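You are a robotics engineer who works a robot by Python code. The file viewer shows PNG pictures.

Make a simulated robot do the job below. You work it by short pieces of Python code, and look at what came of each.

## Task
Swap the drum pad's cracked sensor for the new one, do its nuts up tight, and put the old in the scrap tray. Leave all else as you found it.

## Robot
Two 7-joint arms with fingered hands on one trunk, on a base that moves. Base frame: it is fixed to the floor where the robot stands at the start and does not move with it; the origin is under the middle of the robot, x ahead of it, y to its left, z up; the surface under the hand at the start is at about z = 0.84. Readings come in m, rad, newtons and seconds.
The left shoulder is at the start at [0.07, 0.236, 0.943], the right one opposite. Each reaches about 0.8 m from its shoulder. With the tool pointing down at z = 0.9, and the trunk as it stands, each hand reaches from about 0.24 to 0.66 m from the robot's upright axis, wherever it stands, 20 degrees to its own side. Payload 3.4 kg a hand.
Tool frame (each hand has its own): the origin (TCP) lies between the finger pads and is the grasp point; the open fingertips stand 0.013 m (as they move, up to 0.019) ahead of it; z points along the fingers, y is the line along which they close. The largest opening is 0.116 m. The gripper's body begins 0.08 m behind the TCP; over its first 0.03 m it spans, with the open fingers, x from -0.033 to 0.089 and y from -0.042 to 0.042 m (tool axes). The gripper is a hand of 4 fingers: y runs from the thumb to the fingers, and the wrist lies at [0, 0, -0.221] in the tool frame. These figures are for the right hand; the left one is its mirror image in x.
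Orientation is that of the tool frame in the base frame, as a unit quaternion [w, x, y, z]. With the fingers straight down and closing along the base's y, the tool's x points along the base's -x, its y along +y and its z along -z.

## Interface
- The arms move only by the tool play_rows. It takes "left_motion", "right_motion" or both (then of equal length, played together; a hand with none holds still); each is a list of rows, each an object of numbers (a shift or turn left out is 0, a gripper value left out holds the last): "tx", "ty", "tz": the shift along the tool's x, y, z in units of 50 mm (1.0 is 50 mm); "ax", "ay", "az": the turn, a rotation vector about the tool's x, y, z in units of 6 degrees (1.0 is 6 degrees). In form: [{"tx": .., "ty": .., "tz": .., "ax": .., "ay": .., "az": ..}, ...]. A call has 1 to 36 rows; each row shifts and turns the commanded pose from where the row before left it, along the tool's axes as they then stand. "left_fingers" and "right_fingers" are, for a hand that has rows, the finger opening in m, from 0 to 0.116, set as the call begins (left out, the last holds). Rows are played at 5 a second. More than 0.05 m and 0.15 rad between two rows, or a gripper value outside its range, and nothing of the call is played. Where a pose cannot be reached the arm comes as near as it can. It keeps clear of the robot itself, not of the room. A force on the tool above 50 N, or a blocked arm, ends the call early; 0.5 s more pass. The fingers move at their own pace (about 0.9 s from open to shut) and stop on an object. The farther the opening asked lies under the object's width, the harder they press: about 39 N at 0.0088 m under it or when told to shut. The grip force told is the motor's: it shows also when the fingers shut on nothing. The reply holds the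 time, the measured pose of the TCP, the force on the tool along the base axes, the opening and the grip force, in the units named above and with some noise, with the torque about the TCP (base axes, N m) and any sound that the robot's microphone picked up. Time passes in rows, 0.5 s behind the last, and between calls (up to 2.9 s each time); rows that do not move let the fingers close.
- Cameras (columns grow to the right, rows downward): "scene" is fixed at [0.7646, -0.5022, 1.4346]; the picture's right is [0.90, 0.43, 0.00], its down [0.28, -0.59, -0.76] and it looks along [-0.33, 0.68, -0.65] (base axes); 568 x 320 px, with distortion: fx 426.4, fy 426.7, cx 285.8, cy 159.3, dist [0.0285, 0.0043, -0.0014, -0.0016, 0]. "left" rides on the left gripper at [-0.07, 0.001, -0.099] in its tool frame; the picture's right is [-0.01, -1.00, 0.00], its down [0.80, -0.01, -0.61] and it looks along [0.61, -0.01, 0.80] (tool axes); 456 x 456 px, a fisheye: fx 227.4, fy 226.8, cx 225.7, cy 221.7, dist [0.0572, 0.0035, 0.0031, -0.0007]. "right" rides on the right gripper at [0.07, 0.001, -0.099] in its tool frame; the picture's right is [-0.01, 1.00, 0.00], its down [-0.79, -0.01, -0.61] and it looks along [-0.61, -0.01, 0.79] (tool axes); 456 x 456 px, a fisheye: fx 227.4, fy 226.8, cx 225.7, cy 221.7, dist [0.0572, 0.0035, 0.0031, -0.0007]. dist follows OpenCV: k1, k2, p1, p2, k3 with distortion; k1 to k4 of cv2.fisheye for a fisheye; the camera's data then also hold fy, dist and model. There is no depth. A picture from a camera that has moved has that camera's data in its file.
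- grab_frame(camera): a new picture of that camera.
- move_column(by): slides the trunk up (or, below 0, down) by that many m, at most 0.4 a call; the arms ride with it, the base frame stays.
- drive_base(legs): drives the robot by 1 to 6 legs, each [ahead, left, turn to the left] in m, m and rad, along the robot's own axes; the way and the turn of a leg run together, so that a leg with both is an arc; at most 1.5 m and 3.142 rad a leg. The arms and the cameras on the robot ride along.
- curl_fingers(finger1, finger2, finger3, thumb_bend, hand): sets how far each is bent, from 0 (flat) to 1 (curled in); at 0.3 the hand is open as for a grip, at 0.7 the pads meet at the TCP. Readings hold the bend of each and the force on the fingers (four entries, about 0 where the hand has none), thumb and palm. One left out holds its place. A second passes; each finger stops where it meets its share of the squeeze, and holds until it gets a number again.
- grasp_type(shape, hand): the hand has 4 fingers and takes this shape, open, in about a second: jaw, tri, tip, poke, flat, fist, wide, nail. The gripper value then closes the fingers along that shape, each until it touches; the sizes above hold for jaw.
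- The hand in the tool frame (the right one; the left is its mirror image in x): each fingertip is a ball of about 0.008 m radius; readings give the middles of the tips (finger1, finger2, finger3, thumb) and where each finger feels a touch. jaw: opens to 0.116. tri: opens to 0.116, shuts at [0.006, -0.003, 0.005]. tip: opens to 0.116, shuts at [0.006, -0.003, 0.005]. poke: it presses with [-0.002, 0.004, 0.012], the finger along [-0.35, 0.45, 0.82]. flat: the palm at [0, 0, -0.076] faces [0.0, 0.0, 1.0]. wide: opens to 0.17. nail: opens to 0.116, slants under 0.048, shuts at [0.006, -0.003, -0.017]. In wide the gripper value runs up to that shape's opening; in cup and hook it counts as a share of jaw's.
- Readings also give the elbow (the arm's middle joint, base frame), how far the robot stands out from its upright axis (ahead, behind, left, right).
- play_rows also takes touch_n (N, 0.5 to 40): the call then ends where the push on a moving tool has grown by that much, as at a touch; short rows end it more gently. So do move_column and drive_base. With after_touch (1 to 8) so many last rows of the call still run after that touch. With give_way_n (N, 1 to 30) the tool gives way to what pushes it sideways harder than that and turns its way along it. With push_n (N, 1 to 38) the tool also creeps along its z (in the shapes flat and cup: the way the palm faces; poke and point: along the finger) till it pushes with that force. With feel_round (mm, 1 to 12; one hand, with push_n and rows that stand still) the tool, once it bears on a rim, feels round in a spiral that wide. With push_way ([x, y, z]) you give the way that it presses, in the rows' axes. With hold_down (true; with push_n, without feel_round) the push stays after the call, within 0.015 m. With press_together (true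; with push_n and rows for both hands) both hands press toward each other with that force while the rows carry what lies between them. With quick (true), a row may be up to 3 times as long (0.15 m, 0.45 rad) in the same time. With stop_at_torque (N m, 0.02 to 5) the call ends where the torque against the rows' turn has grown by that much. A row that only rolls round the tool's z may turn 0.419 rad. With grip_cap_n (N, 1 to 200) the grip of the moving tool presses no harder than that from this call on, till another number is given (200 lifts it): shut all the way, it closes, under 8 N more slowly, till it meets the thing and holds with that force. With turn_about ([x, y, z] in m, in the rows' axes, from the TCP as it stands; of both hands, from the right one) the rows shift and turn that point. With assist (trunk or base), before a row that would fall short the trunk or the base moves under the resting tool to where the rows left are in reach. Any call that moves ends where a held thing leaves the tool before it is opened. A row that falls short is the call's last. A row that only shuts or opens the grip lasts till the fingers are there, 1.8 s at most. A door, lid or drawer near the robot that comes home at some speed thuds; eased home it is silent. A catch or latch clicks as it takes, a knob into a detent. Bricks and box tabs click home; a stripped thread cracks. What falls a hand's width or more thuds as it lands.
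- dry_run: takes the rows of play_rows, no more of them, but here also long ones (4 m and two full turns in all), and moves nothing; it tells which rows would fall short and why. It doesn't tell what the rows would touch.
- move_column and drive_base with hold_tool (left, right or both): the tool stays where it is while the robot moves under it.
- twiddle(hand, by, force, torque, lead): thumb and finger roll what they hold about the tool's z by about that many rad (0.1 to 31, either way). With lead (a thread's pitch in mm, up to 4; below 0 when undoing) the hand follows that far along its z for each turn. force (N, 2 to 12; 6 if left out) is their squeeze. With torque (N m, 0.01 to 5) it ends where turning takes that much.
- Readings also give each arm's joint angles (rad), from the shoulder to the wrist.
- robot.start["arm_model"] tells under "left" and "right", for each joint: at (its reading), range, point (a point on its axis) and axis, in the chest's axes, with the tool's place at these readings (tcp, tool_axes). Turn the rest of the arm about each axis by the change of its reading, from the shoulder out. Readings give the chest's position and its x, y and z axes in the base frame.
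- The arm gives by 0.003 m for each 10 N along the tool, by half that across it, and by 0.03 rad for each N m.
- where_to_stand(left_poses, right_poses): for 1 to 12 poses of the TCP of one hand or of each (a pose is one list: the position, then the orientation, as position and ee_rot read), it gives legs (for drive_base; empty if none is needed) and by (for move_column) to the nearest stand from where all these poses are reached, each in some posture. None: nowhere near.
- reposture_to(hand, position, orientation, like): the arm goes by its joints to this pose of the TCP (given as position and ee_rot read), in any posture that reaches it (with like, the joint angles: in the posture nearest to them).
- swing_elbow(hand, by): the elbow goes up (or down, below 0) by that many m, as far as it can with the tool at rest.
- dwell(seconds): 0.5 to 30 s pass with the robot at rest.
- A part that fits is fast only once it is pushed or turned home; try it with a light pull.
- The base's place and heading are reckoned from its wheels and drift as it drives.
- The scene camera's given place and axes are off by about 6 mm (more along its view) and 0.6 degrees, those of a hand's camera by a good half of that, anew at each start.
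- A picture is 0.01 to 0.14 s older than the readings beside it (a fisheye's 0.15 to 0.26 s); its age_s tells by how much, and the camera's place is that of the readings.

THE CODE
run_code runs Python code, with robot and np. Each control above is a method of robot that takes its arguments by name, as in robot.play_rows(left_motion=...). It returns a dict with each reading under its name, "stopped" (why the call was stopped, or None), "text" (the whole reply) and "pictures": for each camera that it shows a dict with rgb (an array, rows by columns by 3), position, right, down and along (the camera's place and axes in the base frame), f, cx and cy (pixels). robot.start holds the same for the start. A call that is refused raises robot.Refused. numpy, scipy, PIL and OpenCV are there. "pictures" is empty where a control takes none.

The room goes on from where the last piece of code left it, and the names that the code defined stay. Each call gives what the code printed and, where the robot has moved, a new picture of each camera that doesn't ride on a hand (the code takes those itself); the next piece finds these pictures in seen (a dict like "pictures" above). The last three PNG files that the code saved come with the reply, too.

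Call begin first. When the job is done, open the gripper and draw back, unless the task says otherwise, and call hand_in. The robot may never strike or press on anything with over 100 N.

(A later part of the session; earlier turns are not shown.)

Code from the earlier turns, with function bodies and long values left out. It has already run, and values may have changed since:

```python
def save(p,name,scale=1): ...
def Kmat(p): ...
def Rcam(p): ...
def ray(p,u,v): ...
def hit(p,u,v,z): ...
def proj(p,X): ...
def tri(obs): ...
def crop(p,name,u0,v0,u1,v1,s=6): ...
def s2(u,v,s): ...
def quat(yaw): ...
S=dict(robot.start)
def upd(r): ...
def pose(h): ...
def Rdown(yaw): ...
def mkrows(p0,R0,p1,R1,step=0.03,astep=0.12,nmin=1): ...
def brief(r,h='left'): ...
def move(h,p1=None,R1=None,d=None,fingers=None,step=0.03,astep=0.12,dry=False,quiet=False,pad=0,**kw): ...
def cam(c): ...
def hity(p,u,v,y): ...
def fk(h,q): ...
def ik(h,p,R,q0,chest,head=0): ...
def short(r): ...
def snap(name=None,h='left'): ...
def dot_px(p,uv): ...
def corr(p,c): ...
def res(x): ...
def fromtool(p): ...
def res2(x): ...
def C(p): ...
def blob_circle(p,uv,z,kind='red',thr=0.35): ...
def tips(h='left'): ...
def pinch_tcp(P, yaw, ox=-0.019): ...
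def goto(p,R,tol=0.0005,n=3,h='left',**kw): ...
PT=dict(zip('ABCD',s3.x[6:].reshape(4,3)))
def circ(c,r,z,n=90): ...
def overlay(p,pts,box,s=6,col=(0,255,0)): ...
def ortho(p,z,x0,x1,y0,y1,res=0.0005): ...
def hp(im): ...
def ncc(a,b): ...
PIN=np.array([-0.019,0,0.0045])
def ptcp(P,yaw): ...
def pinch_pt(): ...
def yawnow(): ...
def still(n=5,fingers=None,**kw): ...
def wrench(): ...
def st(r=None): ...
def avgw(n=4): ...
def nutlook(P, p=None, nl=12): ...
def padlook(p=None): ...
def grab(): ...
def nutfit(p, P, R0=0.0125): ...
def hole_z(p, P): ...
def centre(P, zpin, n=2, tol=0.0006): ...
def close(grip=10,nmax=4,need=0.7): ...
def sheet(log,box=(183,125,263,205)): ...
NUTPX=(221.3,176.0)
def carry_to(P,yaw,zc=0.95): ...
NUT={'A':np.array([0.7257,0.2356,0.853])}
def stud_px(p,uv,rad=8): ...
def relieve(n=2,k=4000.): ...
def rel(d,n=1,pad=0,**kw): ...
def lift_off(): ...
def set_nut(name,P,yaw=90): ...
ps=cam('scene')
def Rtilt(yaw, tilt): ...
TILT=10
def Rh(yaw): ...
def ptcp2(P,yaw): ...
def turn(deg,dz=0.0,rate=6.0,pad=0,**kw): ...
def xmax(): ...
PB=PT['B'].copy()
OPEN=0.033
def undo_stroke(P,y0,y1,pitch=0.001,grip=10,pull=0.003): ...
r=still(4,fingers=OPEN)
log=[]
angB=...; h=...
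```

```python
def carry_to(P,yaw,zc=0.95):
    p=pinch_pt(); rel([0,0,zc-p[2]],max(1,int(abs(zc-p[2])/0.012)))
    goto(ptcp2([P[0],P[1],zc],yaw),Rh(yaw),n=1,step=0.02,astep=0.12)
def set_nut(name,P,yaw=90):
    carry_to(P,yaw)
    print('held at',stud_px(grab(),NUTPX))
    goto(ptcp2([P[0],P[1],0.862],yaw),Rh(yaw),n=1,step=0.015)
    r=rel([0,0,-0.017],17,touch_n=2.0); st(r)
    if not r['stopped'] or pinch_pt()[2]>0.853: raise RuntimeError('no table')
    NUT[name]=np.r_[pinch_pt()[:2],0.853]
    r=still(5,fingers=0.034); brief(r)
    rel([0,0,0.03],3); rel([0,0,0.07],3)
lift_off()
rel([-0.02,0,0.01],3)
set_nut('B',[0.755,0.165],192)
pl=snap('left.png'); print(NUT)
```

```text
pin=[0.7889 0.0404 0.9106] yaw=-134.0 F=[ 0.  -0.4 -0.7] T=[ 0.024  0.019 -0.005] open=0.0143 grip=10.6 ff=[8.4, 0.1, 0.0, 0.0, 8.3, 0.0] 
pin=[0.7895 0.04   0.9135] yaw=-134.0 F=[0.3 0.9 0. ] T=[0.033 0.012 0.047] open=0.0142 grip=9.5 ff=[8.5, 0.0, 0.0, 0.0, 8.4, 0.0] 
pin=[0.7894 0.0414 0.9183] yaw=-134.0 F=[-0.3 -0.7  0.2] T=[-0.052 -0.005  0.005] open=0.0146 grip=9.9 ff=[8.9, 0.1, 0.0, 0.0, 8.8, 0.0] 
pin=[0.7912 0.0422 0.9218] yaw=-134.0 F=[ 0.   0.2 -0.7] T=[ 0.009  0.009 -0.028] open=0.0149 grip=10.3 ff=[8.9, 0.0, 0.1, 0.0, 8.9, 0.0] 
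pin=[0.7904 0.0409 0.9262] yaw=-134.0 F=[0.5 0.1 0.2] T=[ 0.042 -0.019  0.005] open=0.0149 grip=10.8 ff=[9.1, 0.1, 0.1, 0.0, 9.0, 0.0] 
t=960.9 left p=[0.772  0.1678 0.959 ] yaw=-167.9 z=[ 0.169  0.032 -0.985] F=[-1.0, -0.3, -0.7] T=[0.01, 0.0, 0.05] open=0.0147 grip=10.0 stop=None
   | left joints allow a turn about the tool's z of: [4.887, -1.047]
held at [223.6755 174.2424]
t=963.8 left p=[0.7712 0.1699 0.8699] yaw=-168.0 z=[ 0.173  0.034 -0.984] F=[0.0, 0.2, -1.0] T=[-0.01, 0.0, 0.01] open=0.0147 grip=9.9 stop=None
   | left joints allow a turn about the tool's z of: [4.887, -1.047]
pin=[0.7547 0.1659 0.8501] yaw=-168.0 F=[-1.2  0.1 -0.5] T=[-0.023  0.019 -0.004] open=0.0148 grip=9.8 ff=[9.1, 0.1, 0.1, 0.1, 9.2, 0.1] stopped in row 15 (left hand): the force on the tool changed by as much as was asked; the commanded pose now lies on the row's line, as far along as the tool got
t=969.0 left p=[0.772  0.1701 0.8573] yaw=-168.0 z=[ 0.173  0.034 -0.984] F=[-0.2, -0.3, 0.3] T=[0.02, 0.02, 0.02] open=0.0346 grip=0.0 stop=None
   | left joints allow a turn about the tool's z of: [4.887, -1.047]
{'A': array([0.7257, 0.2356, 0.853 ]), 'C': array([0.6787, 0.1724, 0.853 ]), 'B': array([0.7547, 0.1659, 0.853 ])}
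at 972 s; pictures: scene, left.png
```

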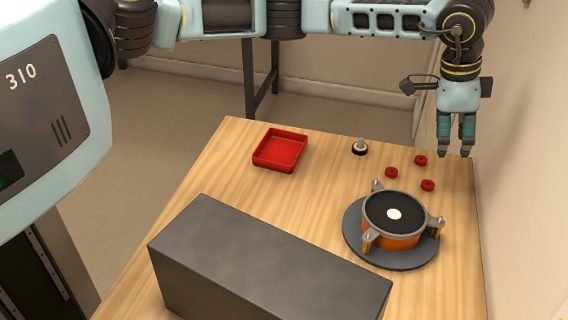

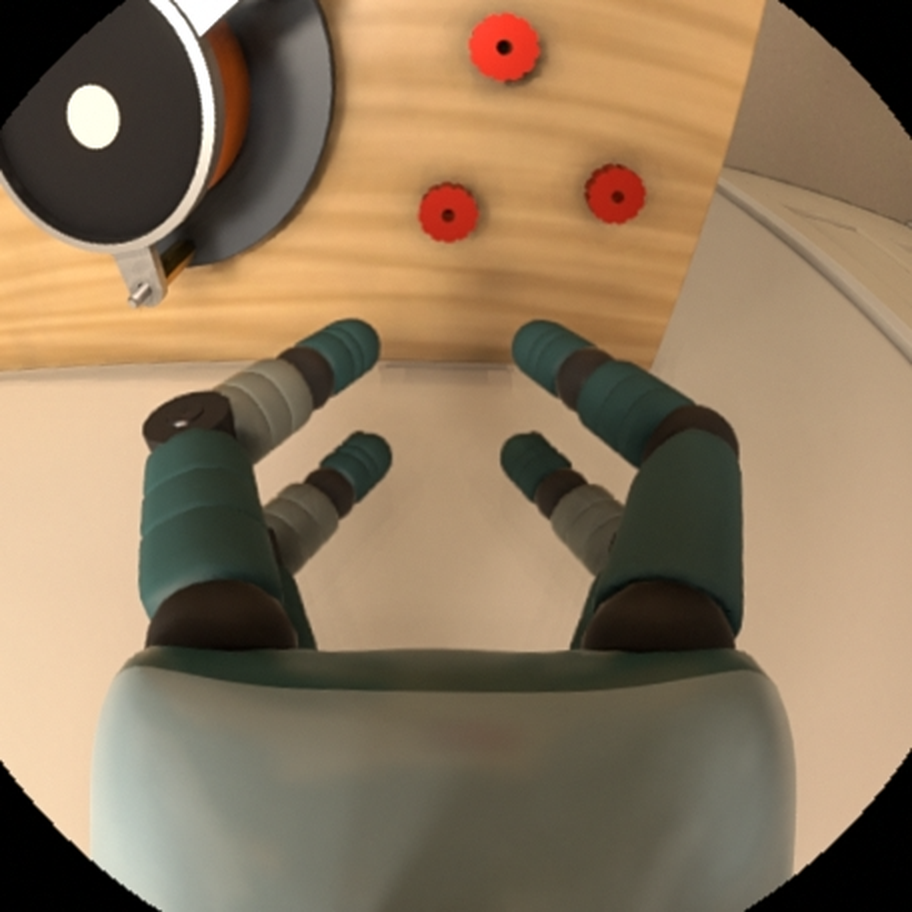

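```python
TILT=0
r=move('left',[0.72,0.10,0.97],Rdown(150),quiet=True)
hv=[]
for pos,R in [([0.715,0.026,0.95],Rdown(132)),([0.655,0.10,0.935],Rtilt(132,25)),([0.70,0.03,0.95],Rdown(72))]:
    r=move('left',pos,R,fingers=0.116,quiet=True); assert not short(r) and not r['stopped']
    hv.append(snap())
crop(hv[0],'c1.png',110,30,340,260,5); crop(hv[1],'c2.png',110,90,340,290,6)
```

```text
at 981 s; pictures: scene, c1.png, c2.png
```

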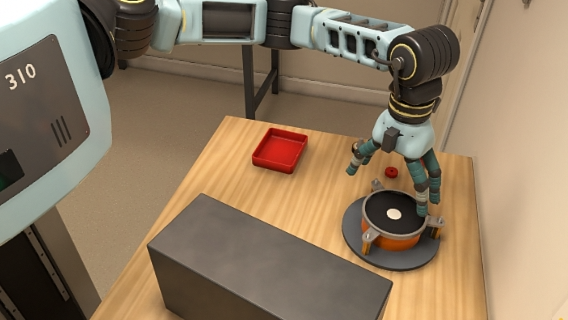

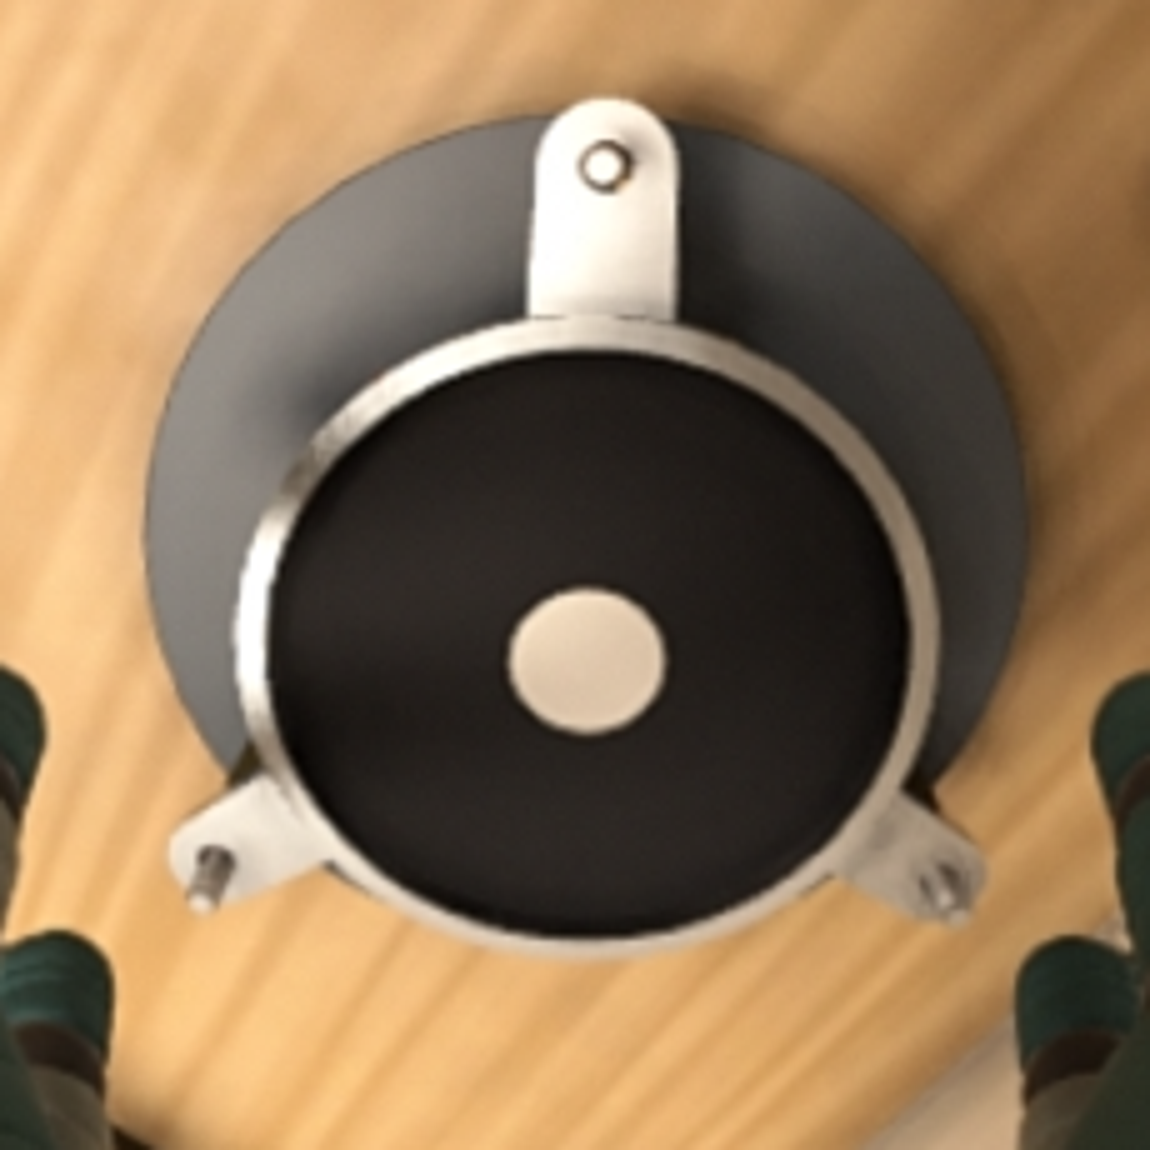

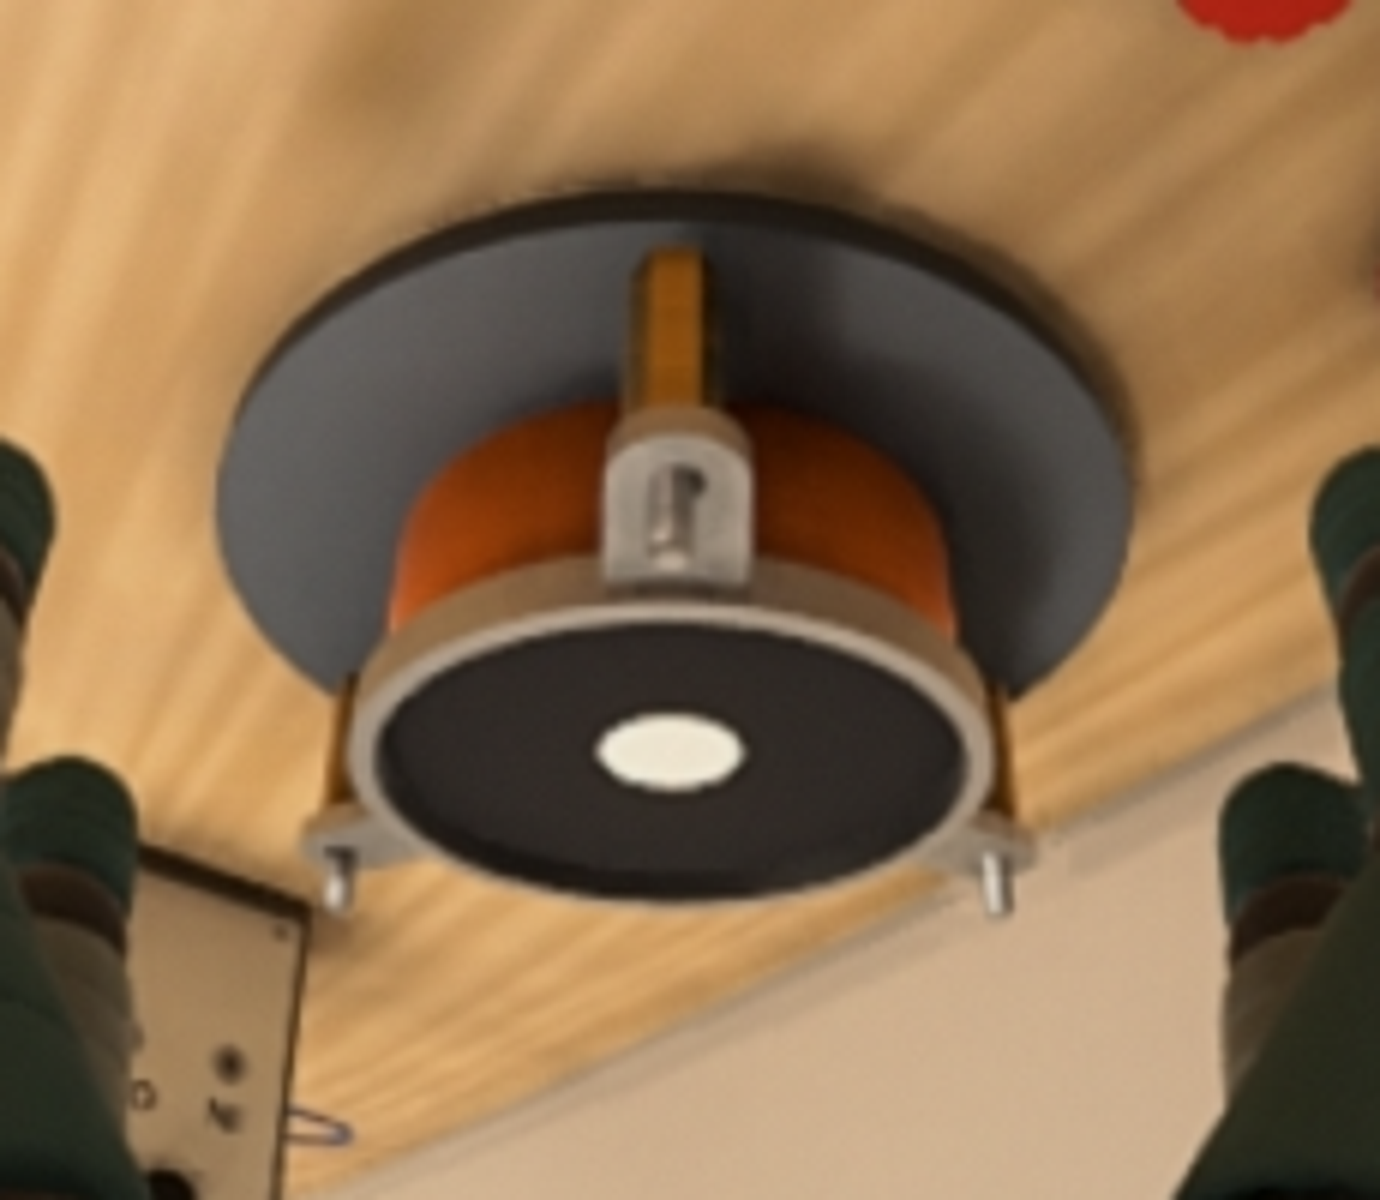

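```python
D=PT['D']; er=np.array([np.cos(np.radians(132)),np.sin(np.radians(132)),0])
def zat(v,u,w,rad):
    d=ray(v,u,w); o=v['position']; t=(rad-(o-D)@er)/(d@er); return (o+t*d)[2]
def rat(v,u,w,z): return (hit(v,u,w,z)-D)@er
v=C(hv[1]); f=lambda u,w:(110+(u+.5)/6-.5,90+(w+.5)/6-.5)
v0=C(hv[0]); g=lambda u,w:(110+(u+.5)/5-.5,30+(w+.5)/5-.5)
print('stud top',zat(v,*f(672,558),0.074),'hole',zat(v,*f(678,487),0.074))
for nm,a,b in [('ear tip',(678,433),(608,97)),('hoop outer',(672,600),(600,316)),('hoop inner',(672,622),(600,352)),('far outer',(672,912),(585,960)),('stud',(672,558),(604,166)),('dot',(671,751),(588,661))]:
    X,e=tri([(v,*f(*a)),(v0,*g(*b))]); print(nm,round((X-D)@er,4),X[2].round(4),e)
print('ear bottom',zat(v,*f(678,408),0.083),'hoop bottom',zat(v,*f(672,550),0.0545),'plate top',zat(v,*f(672,222),0.084),'plate bot',zat(v,*f(672,190),0.084))
print('ear width',np.linalg.norm(hit(v0,*g(533,220),0.89)-hit(v0,*g(680,220),0.89)),'hole',np.linalg.norm(hit(v0,*g(579,166),0.89)-hit(v0,*g(633,166),0.89)),'stud',np.linalg.norm(hit(v,*f(652,540),0.9)-hit(v,*f(694,540),0.9)))
```

```text
stud top 0.9002680271385363 hole 0.8890492123343124
ear tip 0.0843 0.8893 [0.3, 0.3]
hoop outer 0.0548 0.8928 [0.4, 0.5]
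hoop inner 0.0499 0.893 [0.4, 0.5]
far outer -0.0549 0.8931 [0.3, 0.5]
stud 0.0748 0.9009 [0.3, 0.3]
dot 0.0002 0.8858 [0.2, 0.3]
ear bottom 0.8839638391376534 hoop bottom 0.8840210072038622 plate top 0.8492242628374619 plate bot 0.8419635448288396
ear width 0.019488656153760553 hole 0.007055627943050561 stud 0.0049767208922474725
at 981 s; pictures: none, as the robot has not moved
```

```python
r=upd(robot.grasp_type(shape='jaw',hand='left'))
HY=-48; HOFF=np.array([-0.009,0,0.005])   # head centre in the tool frame (at tip level)
def htcp(P,yaw=HY): return np.array(P)-Rdown(yaw).apply(HOFF)
goto(htcp([D[0],D[1],0.94]),Rdown(HY),n=1,fingers=0.116)
move('left',htcp([0.53,0.0,0.94]),Rdown(HY),dry=True)
print('tray',[hit(ps,*s2(u,w,2.5),0.84) for u,w in [(727,433),(632,413)]])
def headlook(p,z): 
    v=C(p); pt,Rt=p['tool']; return hit(v,*dot_px(v,proj(v,np.r_[(pt+Rt.apply(HOFF))[:2],z])[0]),z)
goto(htcp([D[0],D[1],0.912]),Rdown(HY),n=1,step=0.01,touch_n=4)
p=grab(); e=headlook(p,D[2])-(pose('left')[0]+pose('left')[1].apply(HOFF)); print(e)
rel([e[0],e[1],0],1,1)
r=rel([0,0,0.892-tips()[:,2].mean()],8,2,touch_n=3); brief(r); print(tips())
pl=snap('left.png'); ps=cam('scene'); crop(ps,'c1.png',320,130,470,280,7)
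```

```text
t=986.0 left p=[0.711  0.033  0.9454] yaw=-48.1 z=[ 0.    -0.004 -1.   ] F=[-0.2, -0.3, -0.7] T=[0.0, -0.02, 0.0] open=0.1154 grip=0.0 stop=None
   | left joints allow a turn about the tool's z of: [1.047, -4.887]
every row is in reach
left fingertips at the last pose, as now bent (base frame): [[0.586, 0.037, 0.939], [0.561, 0.065, 0.939], [0.463, -0.024, 0.94], [0.488, -0.051, 0.941]]
tray [array([0.4936, 0.0879, 0.84  ]), array([0.4108, 0.076 , 0.84  ])]
t=988.2 left p=[0.7128 0.0328 0.9176] yaw=-47.8 z=[ 0.003  0.003 -1.   ] F=[1.4, -0.5, 0.6] T=[-0.01, -0.01, 0.01] open=0.1154 grip=0.0 stop=None
   | left joints allow a turn about the tool's z of: [1.047, -4.887]
[-0.0019  0.0003 -0.0257]
t=990.9 left p=[0.7117 0.0346 0.8962] yaw=-47.8 z=[ 0.003  0.003 -1.   ] F=[-0.4, -0.4, -0.6] T=[0.01, -0.02, 0.0] open=0.1154 grip=0.1 stop=None
   | left joints allow a turn about the tool's z of: [1.047, -4.887]
[[ 0.7732  0.0649  0.891 ]
 [ 0.7475  0.0928  0.8916]
 [ 0.6505  0.0037  0.8914]
 [ 0.6748 -0.0226  0.8923]]
at 991 s; pictures: scene, left.png, c1.png
```

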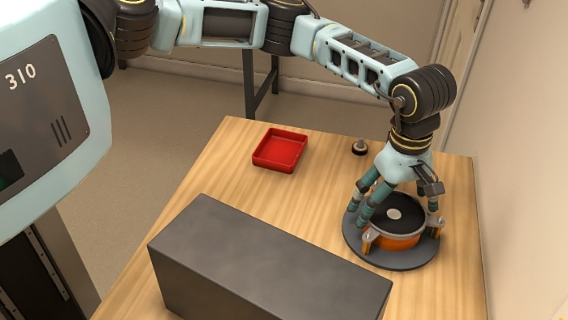

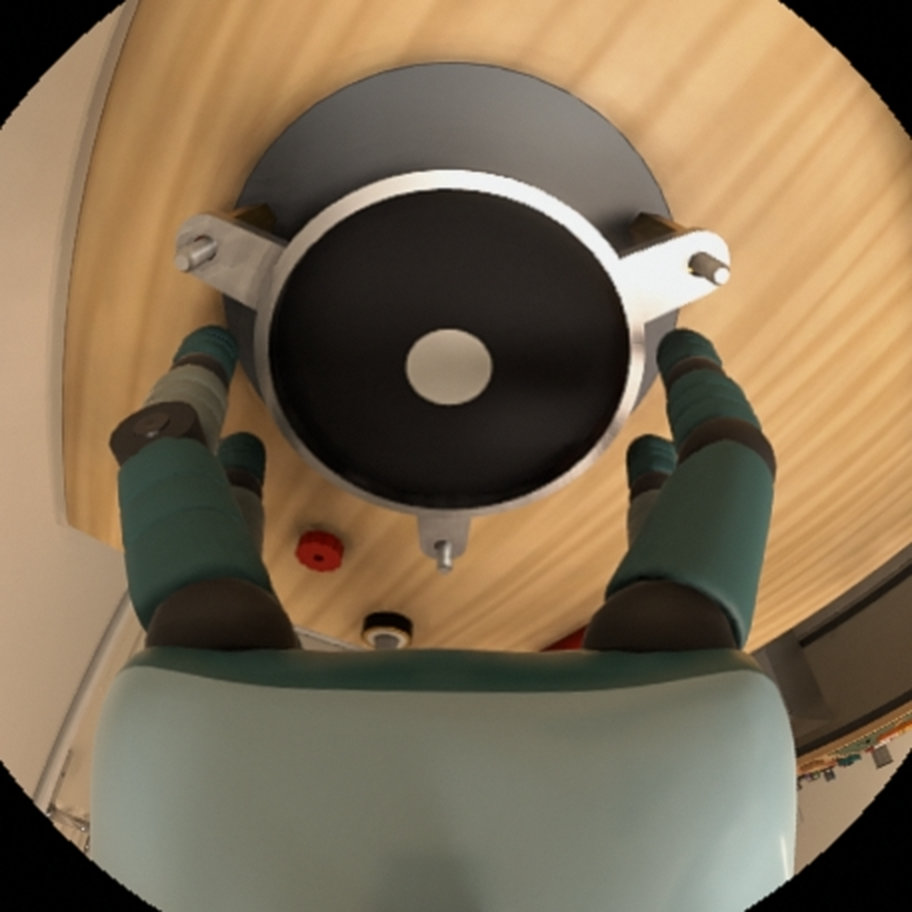

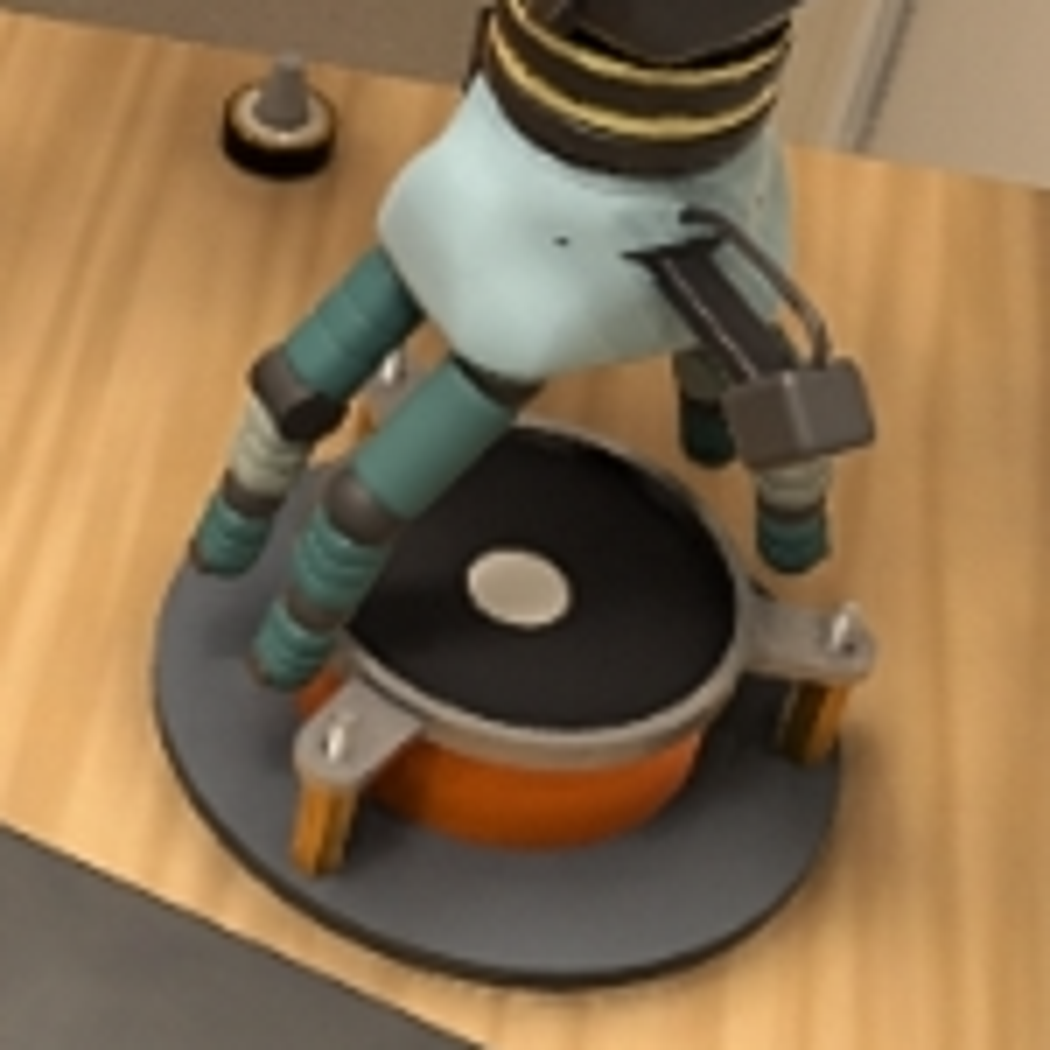

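```python
head_seated_open=pl
r=still(10,fingers=0.06,grip_cap_n=16); brief(r); print(S['left_finger forces'],S['left_touch'],S['left_mean force'])
r=still(6); print(S['left_finger forces'],S['left_touch'],S['left_mean force'])
head_seated=snap('left.png')
r=rel([0,0,0.003],3,5,touch_n=6); brief(r); print(S['left_finger forces'],S['left_touch'],S['left_mean force'])
pl=snap('left2.png')
```

```text
t=993.8 left p=[0.7109 0.0323 0.8971] yaw=-47.9 z=[-0.     0.004 -1.   ] F=[-2.7, -0.6, 0.4] T=[-0.01, 0.08, -0.08] open=0.094 grip=16.2 stop=None
   | left joints allow a turn about the tool's z of: [1.047, -4.887]
[16.1, 14.4, 13.3, 0.0, 18.9, 0.0] [[-0.0183, 0.053, 0.0039], [0.0157, 0.0477, 0.0037], [0.0159, -0.0464, 0.0042], [-0.018, -0.0522, 0.0042]] [-1.76, -0.75, 0.01]
[16.0, 14.2, 13.3, 0.1, 18.9, 0.0] [[-0.0185, 0.0539, 0.0043], [0.0165, 0.0471, 0.0042], [0.0157, -0.046, 0.0039], [-0.0176, -0.052, 0.0037]] [-2.43, -0.92, 0.1]
t=997.4 left p=[0.7104 0.0336 0.8994] yaw=-47.9 z=[-0.     0.004 -1.   ] F=[-3.8, -1.5, -2.0] T=[0.0, 0.03, -0.08] open=0.0926 grip=16.1 stop=None
   | left joints allow a turn about the tool's z of: [1.047, -4.887]
[16.0, 14.8, 13.4, 0.0, 20.0, 0.1] [[-0.0178, 0.0529, 0.0036], [0.0163, 0.0471, 0.0041], [0.0162, -0.0456, 0.0048], [-0.0179, -0.0513, 0.0028]] [-3.47, -0.88, -1.74]
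at 998 s; pictures: scene, left.png, left2.png
```

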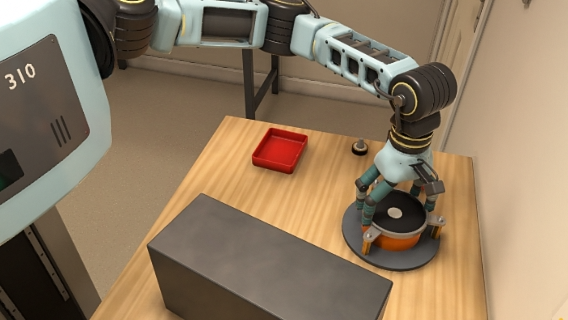

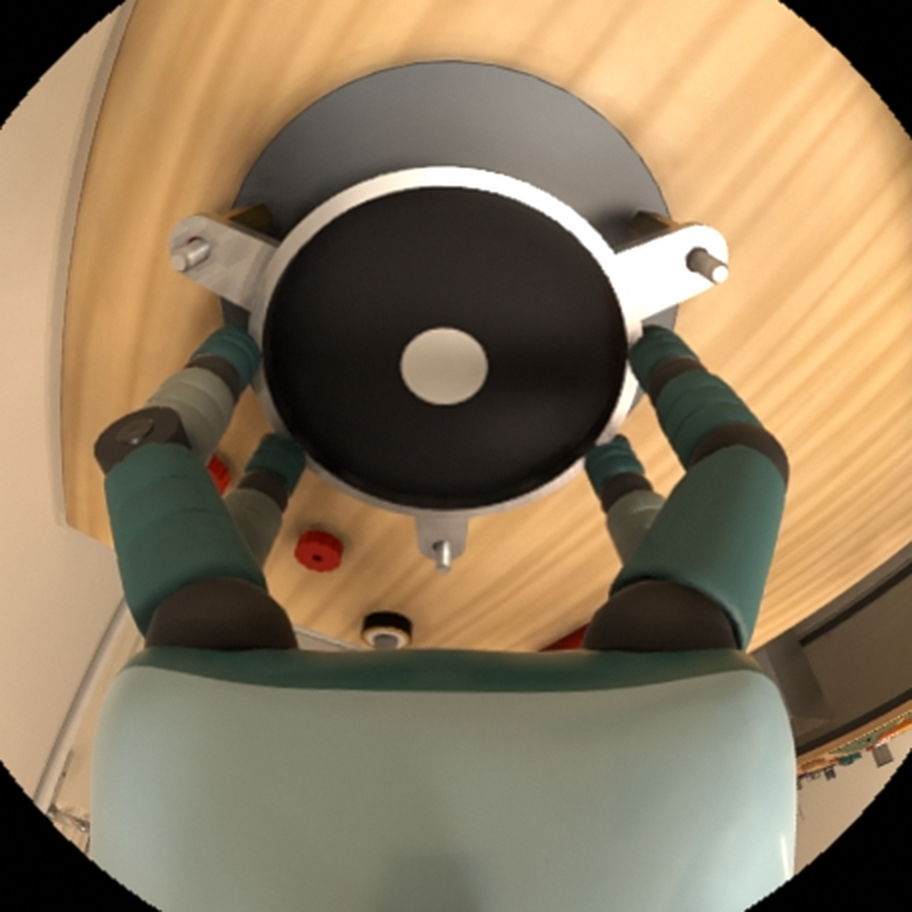

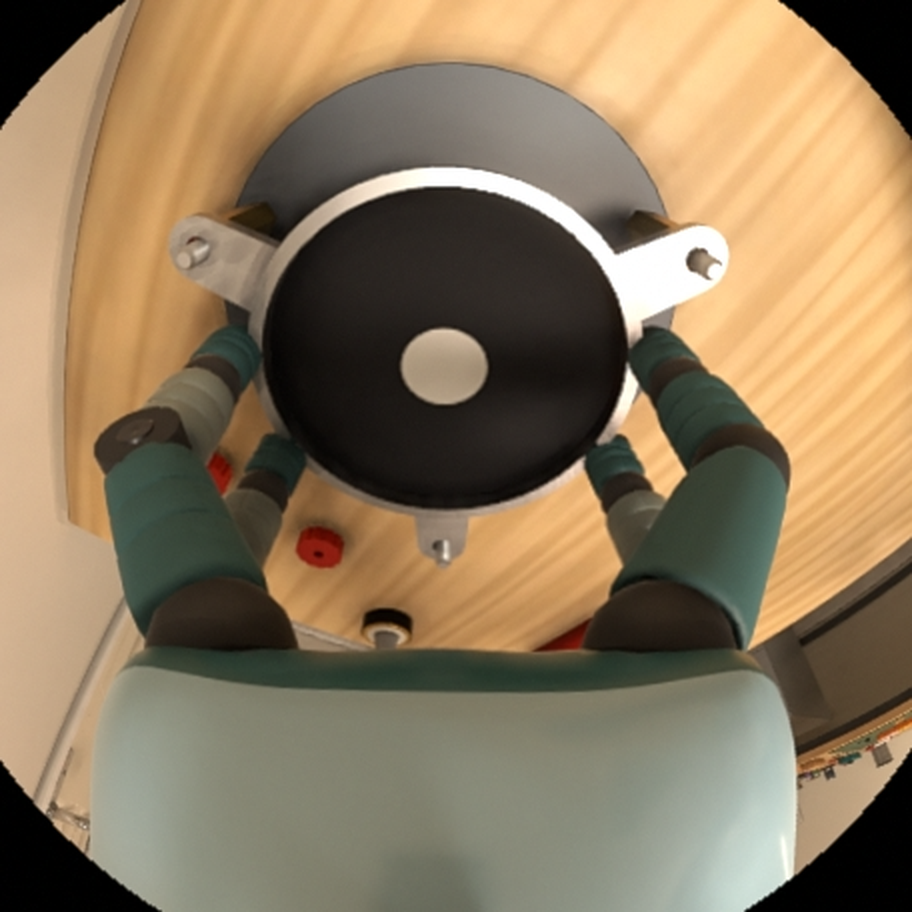

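```python
relieve(3); print(S['left_mean force'])
liftlog=[]
for i in range(7):
    r=rel([0,0,0.003],2,4,touch_n=5); liftlog.append(grab()); print(pose('left')[0],S['left_mean force'],S['left_torque'],r['stopped'])
    if r['stopped']: break
save(liftlog[3],'left.png',2)
if not r['stopped']: r=rel([0,0,0.04],5,4); brief(r); print(S['left_mean force'])
pl=snap('left2.png'); ps=cam('scene'); crop(ps,'c1.png',320,130,470,280,7)
```

```text
[-0.03, 0.01, -0.84]
[0.7113 0.0323 0.9041] [-0.34, 0.06, -0.59] [0.02, 0.07, -0.01] None
[0.7105 0.0332 0.9052] [0.25, 0.19, -0.68] [-0.03, 0.02, 0.01] None
[0.7114 0.0336 0.9091] [-1.47, -0.12, -1.02] [-0.02, 0.01, -0.05] None
[0.7096 0.0341 0.9121] [-0.73, -0.43, -0.87] [0.02, 0.03, -0.03] None
[0.7108 0.0337 0.9149] [0.04, 0.05, -0.89] [0.01, 0.03, 0.0] None
[0.7108 0.034  0.9183] [0.34, 0.15, -1.0] [-0.03, 0.01, 0.04] None
[0.7104 0.0347 0.9208] [-0.21, -0.14, -0.9] [-0.03, 0.0, 0.02] None
t=1019.9 left p=[0.7113 0.0332 0.9606] yaw=-47.9 z=[ 0.003  0.003 -1.   ] F=[-0.5, 0.0, -0.7] T=[-0.01, -0.03, 0.05] open=0.0921 grip=15.7 stop=None
   | left joints allow a turn about the tool's z of: [1.047, -4.887]
[0.29, 0.11, -0.64]
at 1020 s; pictures: scene, left.png, left2.png, c1.png
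```

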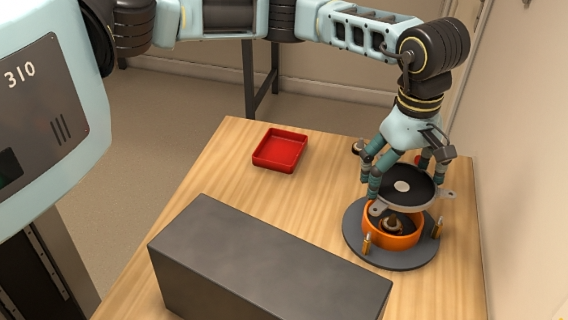

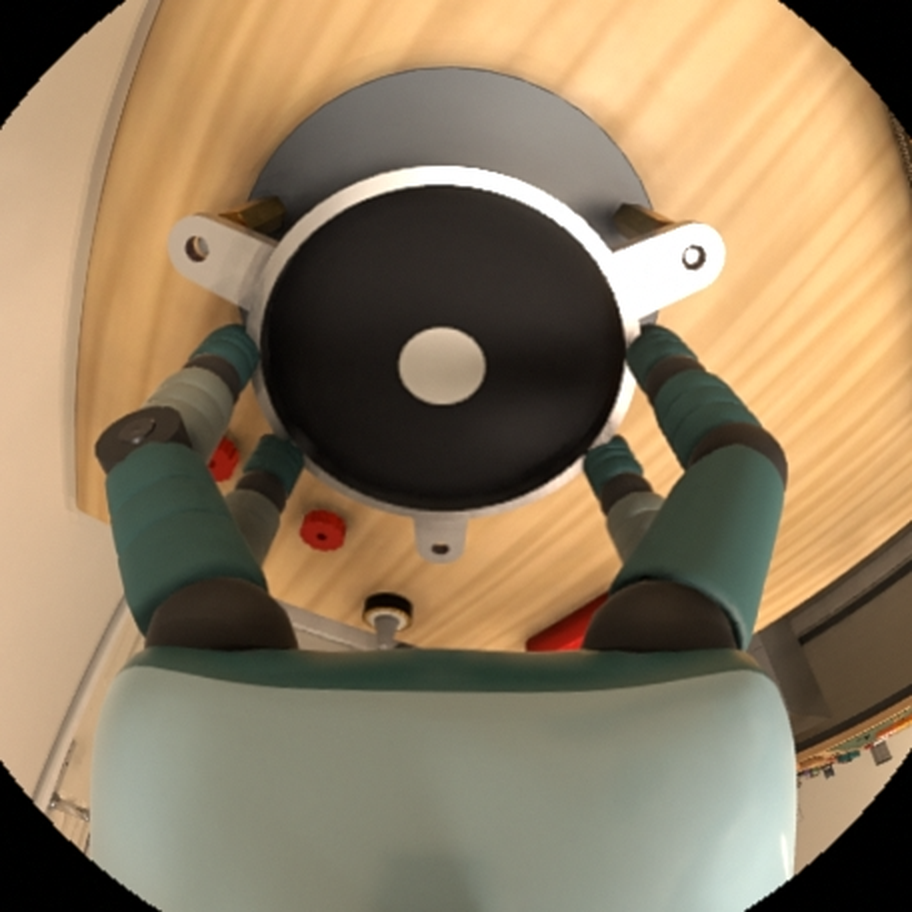

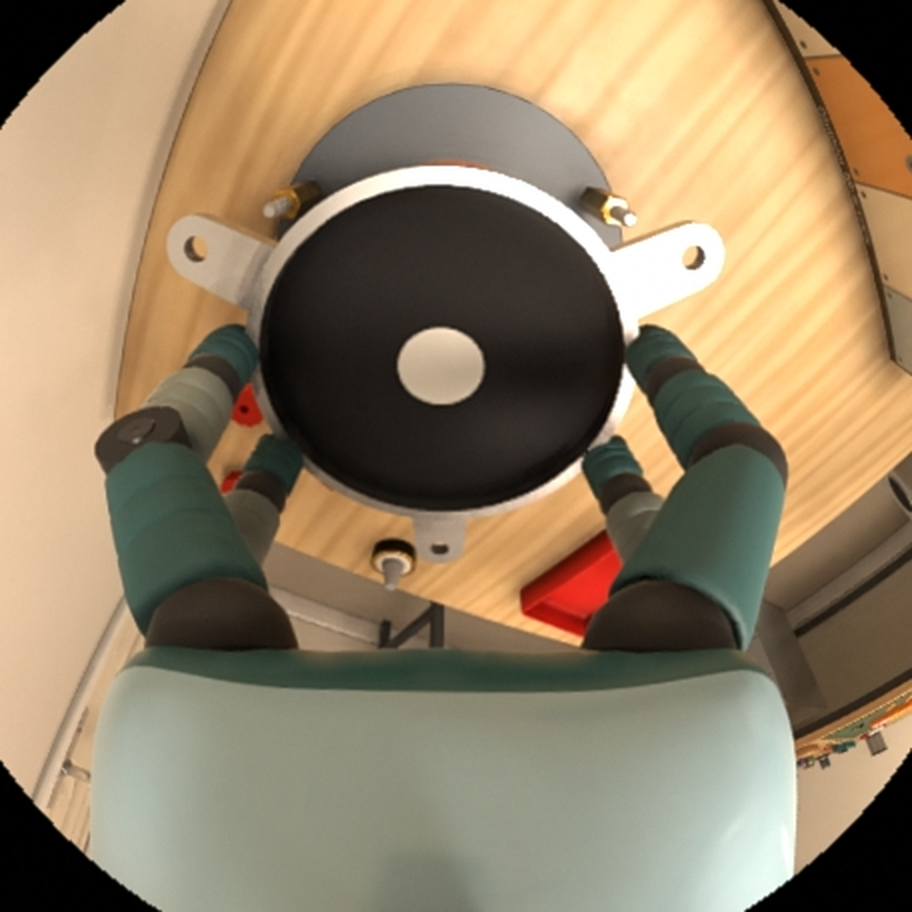

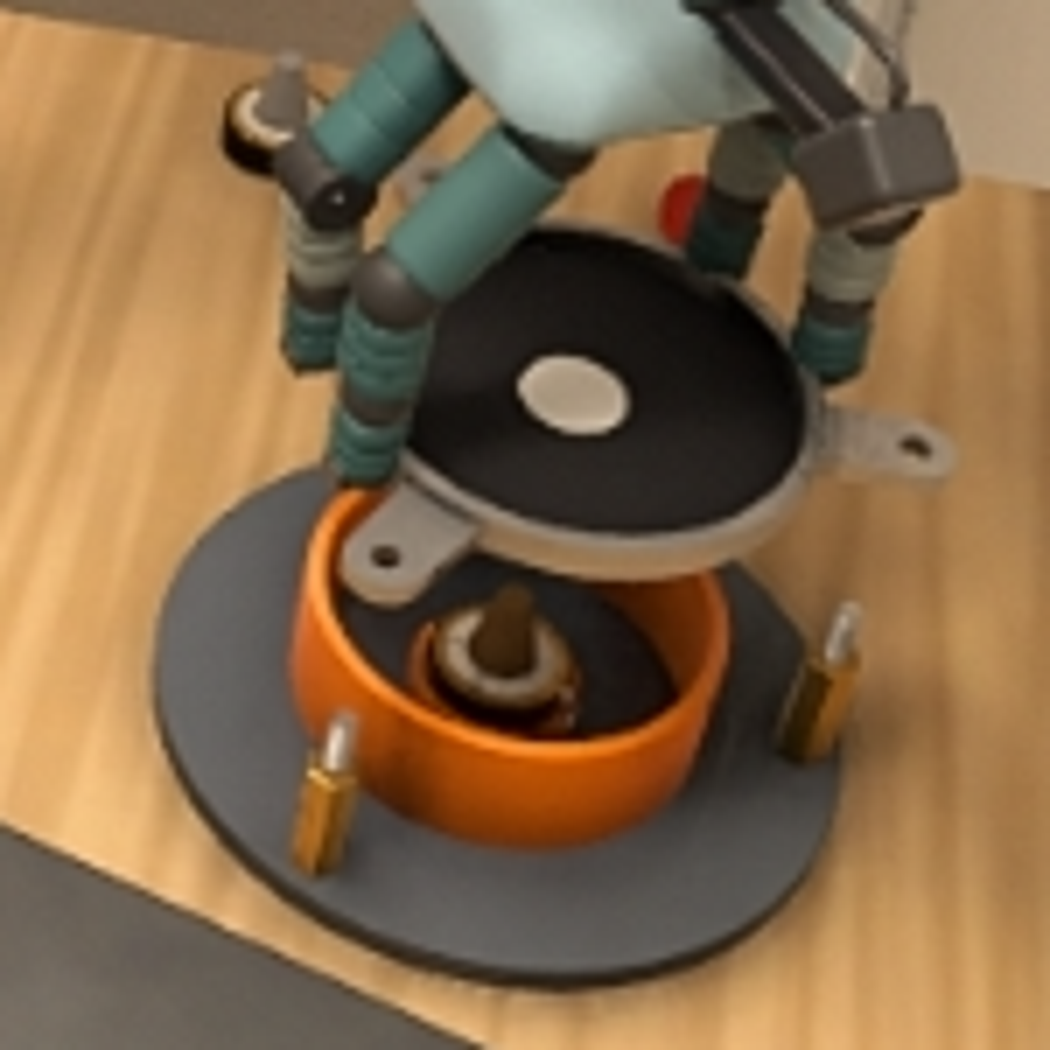

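```python
HP=np.array([0.535,-0.005])
goto(htcp([HP[0],HP[1],0.955]),Rdown(HY),n=1,step=0.015)
goto(htcp([HP[0],HP[1],0.863]),Rdown(HY),n=1,step=0.012,touch_n=4)
r=rel([0,0,-0.018],18,touch_n=2.5); brief(r); print(tips()[:,2])
r=still(6); print(S['left_mean force'],S['left_touch'])
pl=snap('left.png'); print(S['left_elbow'],S['left_joint angles'])
```

```text
t=1024.7 left p=[0.5296 0.0022 0.9606] yaw=-48.0 z=[ 0.002 -0.001 -1.   ] F=[0.2, -0.2, -0.1] T=[0.0, 0.02, 0.02] open=0.092 grip=15.9 stop=None
   | left joints allow a turn about the tool's z of: [1.396, -4.538]
t=1030.1 left p=[0.529  0.0025 0.869 ] yaw=-48.1 z=[-0.003  0.003 -1.   ] F=[0.4, 1.0, -0.8] T=[0.02, -0.03, 0.0] open=0.0923 grip=15.7 stop=None
   | left joints allow a turn about the tool's z of: [1.396, -4.363]
t=1034.5 left p=[0.5308 0.0018 0.8524] yaw=-47.9 z=[-0.003  0.003 -1.   ] F=[0.1, 0.8, -0.6] T=[0.02, -0.04, -0.03] open=0.0922 grip=15.7 stop=stopped in row 18 (left hand): the force on the tool changed by as much as was asked; the commanded pose now lies on the row's line, as far along as the tool got
   | left joints allow a turn about the tool's z of: [1.396, -4.363]
   | stopped in row 18 (left hand): the force on the tool changed by as much as was asked; the commanded pose now lies on the row's line, as far along as the tool got
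[0.8484 0.8473 0.847  0.8481]
[0.16, -0.24, 0.31] [[-0.0183, 0.0546, 0.0033], [0.0155, 0.0487, 0.0039], [0.0161, -0.0457, 0.0042], [-0.0168, -0.0507, 0.0028]]
[0.3236, 0.2167, 1.1501] [0.806, 1.484, -1.189, 2.367, -1.892, 1.356, -1.497]
at 1037 s; pictures: scene, left.png
```

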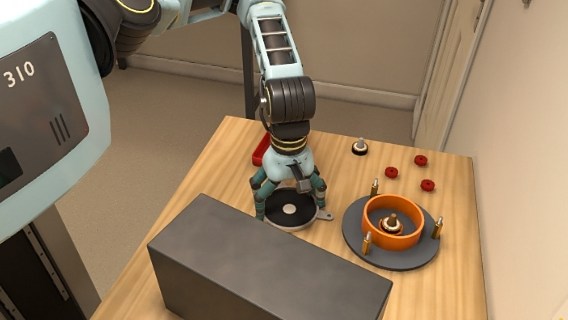

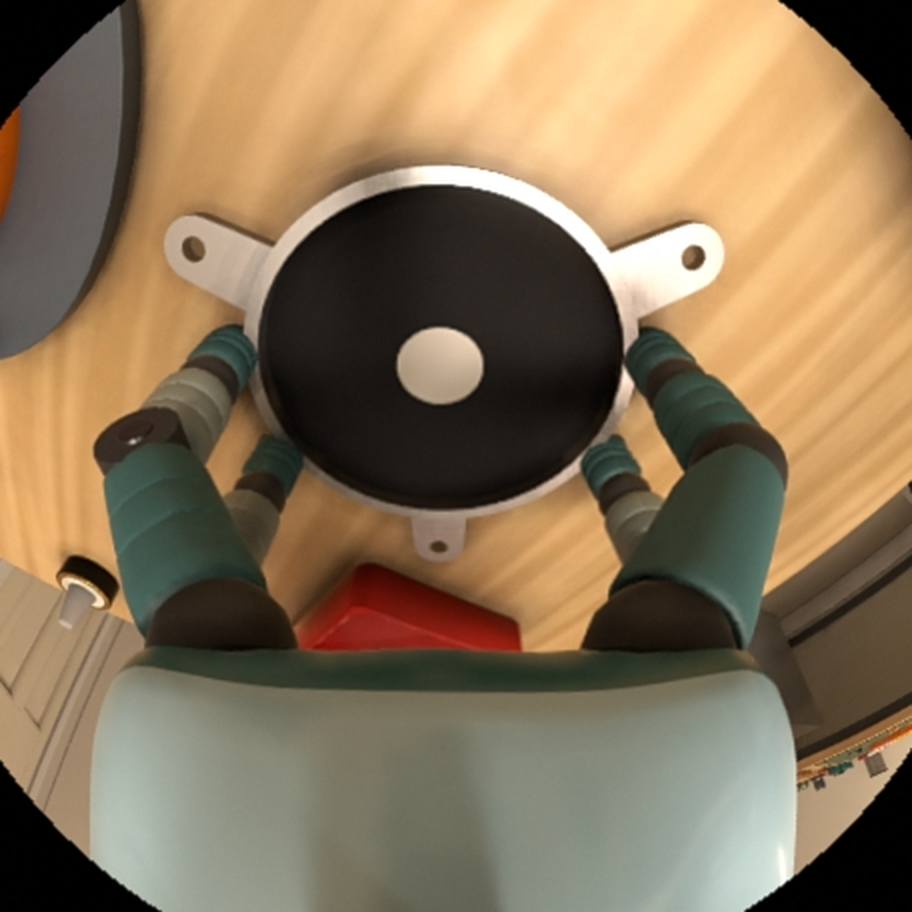

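```python
head_parked_tcp=pose('left')[0].copy()
r=still(5,fingers=0.116); brief(r); head_parked=snap()
print(headlook(head_parked,0.8425), headlook(pl,0.8425))
rel([0,0,0.03],4); rel([0,0,0.08],4)
sv=[]
for pos,R in [([0.725,0.02,0.945],Rdown(-48)),([0.715,0.0,0.94],Rdown(72)),([0.72,0.03,0.94],Rdown(150))]:
    r=move('left',pos,R,quiet=True,astep=0.14); assert not short(r) and not r['stopped']
    sv.append(snap())
for i,v in enumerate(sv):
    u,w=proj(C(v),[D[0],D[1],0.865])[0].astype(int); crop(v,f'c{i}.png',u-85,w-85,u+85,w+85,6); print(u-85,w-85)
```

```text
t=1038.8 left p=[0.5304 0.0023 0.8519] yaw=-47.9 z=[-0.003  0.003 -1.   ] F=[-0.1, 0.1, 0.8] T=[0.03, -0.02, -0.01] open=0.1141 grip=0.0 stop=None
   | left joints allow a turn about the tool's z of: [1.396, -4.363]
[ 0.5392 -0.0042  0.8425] [ 0.5383 -0.0036  0.8425]
139 78
133 40
131 69
at 1052 s; pictures: scene, c0.png, c1.png, c2.png
```

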